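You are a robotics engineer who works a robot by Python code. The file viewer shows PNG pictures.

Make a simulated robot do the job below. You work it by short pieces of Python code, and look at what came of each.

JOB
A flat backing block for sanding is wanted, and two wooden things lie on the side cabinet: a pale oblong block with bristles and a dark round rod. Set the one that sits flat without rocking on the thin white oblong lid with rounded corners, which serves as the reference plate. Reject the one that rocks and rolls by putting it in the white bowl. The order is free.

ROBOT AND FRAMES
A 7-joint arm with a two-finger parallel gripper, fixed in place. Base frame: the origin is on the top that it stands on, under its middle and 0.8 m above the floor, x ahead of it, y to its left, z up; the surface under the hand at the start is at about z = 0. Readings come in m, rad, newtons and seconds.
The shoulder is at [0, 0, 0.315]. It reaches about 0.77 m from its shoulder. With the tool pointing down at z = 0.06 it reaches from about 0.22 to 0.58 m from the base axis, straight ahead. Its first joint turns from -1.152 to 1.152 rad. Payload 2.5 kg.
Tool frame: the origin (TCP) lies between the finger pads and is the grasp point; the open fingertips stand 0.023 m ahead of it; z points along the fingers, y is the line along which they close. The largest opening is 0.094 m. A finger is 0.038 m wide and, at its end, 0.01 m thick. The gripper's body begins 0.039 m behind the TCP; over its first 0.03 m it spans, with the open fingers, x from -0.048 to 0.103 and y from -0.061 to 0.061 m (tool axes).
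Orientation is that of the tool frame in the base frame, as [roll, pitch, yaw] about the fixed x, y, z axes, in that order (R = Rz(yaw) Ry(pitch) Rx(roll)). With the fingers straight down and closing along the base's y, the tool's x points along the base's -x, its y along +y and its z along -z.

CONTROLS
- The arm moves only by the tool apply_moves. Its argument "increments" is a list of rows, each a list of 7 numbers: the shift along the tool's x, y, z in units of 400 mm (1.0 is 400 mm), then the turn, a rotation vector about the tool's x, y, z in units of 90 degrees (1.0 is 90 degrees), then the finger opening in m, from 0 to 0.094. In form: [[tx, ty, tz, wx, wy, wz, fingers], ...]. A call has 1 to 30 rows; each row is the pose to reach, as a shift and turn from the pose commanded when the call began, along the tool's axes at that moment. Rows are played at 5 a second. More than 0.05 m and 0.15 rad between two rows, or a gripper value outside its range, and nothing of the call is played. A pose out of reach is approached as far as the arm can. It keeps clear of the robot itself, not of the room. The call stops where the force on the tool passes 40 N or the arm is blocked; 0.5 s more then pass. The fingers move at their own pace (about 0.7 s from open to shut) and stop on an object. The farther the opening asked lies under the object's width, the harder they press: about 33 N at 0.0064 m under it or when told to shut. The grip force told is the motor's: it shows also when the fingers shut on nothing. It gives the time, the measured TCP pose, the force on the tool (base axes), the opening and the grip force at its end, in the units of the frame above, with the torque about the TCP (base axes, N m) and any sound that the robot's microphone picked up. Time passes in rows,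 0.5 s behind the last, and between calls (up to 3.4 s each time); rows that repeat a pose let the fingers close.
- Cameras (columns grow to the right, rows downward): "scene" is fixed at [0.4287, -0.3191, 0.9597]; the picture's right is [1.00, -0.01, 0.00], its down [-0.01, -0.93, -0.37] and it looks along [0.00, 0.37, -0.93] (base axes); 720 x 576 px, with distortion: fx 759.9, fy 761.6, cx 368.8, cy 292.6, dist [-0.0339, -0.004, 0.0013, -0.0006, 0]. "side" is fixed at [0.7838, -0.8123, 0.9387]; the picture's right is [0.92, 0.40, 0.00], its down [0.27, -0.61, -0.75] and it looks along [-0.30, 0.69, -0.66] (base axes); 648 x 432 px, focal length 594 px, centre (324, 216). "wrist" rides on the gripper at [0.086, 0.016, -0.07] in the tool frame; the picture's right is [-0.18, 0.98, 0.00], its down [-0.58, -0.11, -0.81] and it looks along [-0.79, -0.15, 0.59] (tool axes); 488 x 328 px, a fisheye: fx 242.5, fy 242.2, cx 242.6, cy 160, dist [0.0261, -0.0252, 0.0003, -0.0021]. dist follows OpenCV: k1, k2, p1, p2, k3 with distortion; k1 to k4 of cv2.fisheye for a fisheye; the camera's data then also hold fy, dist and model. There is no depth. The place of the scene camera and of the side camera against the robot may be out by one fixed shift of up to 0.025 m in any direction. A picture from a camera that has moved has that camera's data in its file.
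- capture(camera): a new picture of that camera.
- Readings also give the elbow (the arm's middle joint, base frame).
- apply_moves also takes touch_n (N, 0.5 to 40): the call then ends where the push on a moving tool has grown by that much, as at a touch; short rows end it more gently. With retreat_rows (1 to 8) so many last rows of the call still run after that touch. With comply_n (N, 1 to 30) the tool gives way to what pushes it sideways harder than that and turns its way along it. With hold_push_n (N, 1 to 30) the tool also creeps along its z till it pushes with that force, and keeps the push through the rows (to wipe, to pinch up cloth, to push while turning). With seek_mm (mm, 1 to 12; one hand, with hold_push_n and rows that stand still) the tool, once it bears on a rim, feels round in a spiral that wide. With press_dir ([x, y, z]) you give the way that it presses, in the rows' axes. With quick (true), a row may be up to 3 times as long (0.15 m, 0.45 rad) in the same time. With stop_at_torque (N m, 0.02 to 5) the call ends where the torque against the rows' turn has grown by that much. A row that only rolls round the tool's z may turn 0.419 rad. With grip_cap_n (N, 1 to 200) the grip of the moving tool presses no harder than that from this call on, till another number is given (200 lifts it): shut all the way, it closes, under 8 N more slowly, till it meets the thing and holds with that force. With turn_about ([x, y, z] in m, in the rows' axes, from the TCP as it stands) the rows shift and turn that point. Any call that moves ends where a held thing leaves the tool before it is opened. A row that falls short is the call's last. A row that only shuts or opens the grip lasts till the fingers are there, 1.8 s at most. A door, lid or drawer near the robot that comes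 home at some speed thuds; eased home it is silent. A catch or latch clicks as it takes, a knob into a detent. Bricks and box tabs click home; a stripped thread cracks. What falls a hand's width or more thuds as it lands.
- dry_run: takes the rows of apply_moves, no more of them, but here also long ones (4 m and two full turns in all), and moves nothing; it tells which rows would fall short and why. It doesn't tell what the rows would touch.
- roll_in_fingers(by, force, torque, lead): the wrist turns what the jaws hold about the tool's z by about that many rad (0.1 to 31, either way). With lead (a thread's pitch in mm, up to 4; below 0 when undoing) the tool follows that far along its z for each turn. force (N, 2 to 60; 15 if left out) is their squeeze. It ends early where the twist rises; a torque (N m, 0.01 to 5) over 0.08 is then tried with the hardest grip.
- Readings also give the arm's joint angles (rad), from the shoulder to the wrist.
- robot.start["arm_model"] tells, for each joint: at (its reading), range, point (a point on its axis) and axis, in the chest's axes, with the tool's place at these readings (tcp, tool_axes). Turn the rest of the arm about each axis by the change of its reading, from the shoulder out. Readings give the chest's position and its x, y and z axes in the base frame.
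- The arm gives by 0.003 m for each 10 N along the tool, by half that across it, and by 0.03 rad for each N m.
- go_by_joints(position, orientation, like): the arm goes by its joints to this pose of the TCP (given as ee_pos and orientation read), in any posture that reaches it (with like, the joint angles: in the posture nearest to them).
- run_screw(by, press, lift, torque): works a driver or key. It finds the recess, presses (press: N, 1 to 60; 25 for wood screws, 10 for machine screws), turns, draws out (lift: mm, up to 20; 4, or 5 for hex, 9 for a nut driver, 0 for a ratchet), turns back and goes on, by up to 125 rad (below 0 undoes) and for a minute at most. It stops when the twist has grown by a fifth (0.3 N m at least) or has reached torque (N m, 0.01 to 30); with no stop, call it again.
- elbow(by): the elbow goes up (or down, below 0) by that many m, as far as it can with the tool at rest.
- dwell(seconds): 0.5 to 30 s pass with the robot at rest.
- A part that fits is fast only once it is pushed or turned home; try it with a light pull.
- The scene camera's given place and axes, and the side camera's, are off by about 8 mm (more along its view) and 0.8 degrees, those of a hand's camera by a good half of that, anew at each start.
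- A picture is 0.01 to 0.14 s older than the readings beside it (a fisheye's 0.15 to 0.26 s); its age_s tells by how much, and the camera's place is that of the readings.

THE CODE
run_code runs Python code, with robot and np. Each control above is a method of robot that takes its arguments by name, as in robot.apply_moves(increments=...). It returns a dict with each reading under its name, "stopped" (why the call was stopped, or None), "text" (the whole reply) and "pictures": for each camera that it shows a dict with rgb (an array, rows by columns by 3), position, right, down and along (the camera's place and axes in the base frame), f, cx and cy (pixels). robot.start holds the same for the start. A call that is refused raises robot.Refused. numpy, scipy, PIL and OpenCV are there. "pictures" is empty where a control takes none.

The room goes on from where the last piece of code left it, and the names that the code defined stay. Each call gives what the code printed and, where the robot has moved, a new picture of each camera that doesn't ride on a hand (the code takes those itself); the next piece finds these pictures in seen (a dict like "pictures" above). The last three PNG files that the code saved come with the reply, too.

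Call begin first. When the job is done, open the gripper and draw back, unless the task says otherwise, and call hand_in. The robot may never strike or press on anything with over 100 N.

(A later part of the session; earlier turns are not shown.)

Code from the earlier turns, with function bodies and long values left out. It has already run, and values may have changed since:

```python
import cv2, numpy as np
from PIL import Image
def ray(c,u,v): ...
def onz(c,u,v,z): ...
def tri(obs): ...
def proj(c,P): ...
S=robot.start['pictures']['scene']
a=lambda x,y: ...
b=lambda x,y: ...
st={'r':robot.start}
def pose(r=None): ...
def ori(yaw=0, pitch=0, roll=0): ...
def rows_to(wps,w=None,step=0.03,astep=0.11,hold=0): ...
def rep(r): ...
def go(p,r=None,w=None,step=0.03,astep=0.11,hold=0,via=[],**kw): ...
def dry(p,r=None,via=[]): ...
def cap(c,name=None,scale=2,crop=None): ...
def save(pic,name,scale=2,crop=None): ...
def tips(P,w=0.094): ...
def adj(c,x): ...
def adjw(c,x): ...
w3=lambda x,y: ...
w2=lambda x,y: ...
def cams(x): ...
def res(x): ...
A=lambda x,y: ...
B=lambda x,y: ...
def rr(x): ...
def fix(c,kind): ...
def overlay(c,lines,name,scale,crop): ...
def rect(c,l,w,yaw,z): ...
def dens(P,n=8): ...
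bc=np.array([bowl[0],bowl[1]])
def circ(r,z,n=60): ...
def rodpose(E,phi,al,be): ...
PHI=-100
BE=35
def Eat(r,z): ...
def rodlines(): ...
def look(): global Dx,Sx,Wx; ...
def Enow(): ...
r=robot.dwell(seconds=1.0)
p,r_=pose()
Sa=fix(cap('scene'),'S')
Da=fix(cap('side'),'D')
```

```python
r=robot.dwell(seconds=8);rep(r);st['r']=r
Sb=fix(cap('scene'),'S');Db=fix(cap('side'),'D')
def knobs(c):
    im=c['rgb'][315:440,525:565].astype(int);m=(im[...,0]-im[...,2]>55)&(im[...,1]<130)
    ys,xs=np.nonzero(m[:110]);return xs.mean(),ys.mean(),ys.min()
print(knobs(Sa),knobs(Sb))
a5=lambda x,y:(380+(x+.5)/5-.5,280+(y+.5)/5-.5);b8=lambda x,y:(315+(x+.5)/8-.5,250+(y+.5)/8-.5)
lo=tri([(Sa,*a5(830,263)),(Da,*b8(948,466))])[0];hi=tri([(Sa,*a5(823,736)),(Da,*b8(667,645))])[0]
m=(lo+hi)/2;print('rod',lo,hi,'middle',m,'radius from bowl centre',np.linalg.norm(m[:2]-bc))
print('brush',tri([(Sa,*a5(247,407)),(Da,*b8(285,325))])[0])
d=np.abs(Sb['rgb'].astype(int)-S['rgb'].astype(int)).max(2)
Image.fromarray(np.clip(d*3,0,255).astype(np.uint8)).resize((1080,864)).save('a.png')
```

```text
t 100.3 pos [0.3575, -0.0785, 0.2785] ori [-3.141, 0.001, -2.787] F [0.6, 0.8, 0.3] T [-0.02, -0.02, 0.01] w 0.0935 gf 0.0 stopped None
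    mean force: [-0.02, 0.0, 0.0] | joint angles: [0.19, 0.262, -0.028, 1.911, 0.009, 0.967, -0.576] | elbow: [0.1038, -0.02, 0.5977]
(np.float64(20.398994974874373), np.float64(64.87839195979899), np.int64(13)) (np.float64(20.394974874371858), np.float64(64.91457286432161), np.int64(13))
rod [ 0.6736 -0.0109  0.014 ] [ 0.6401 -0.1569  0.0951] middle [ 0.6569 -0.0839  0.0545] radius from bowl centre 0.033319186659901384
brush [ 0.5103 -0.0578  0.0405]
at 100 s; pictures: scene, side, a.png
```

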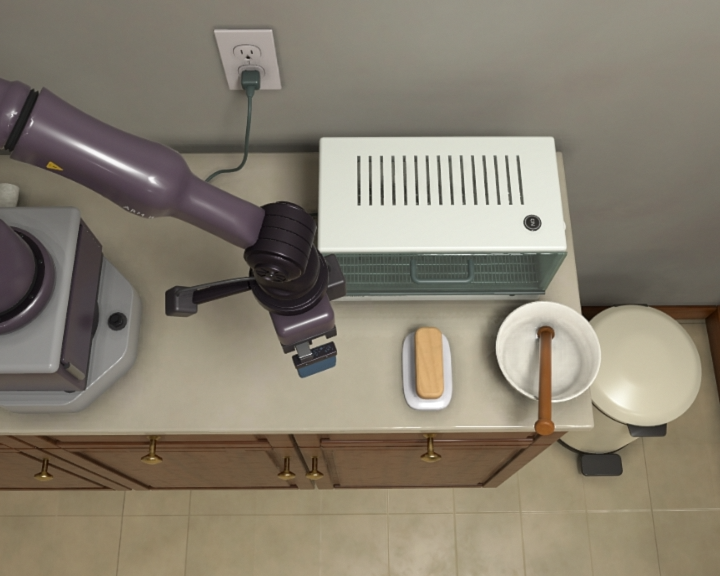

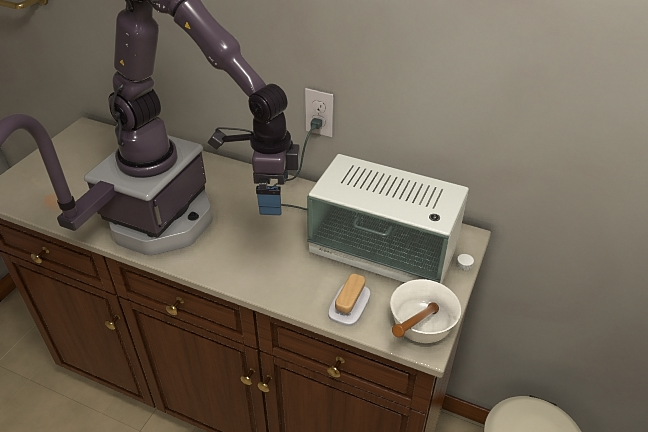

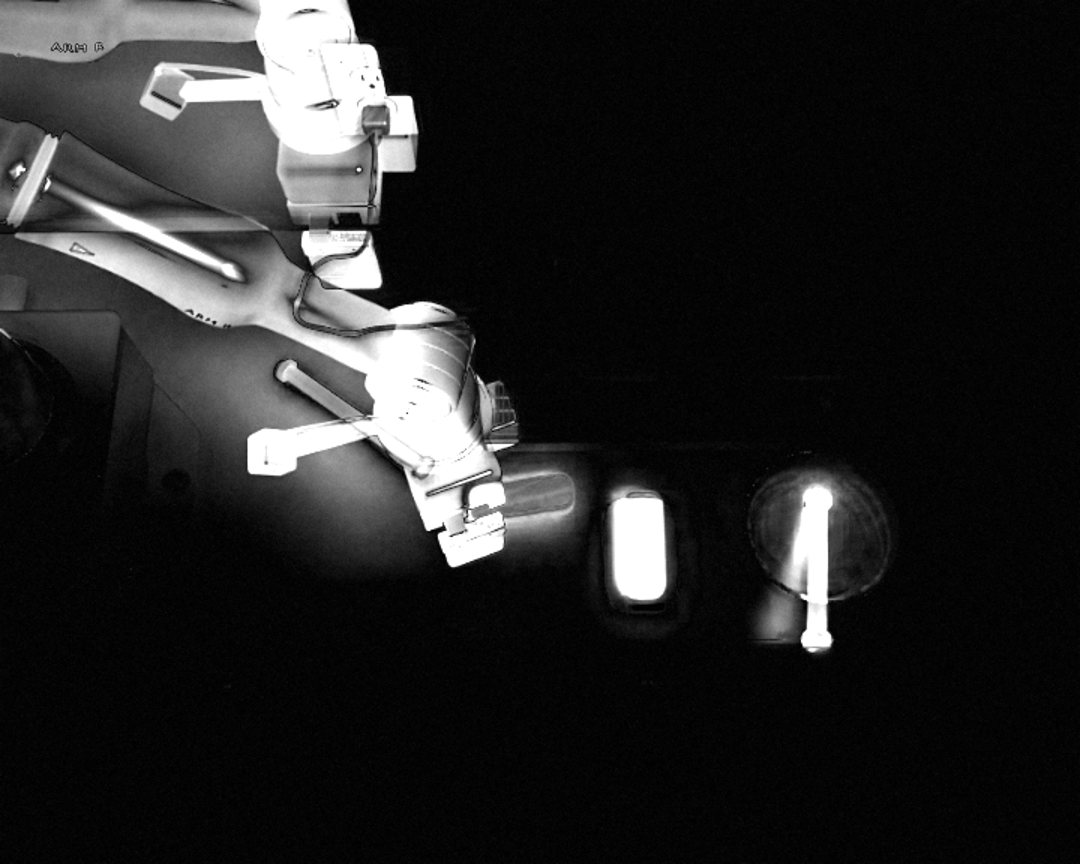

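Request:
hand_in()

```text
Handed in.
```

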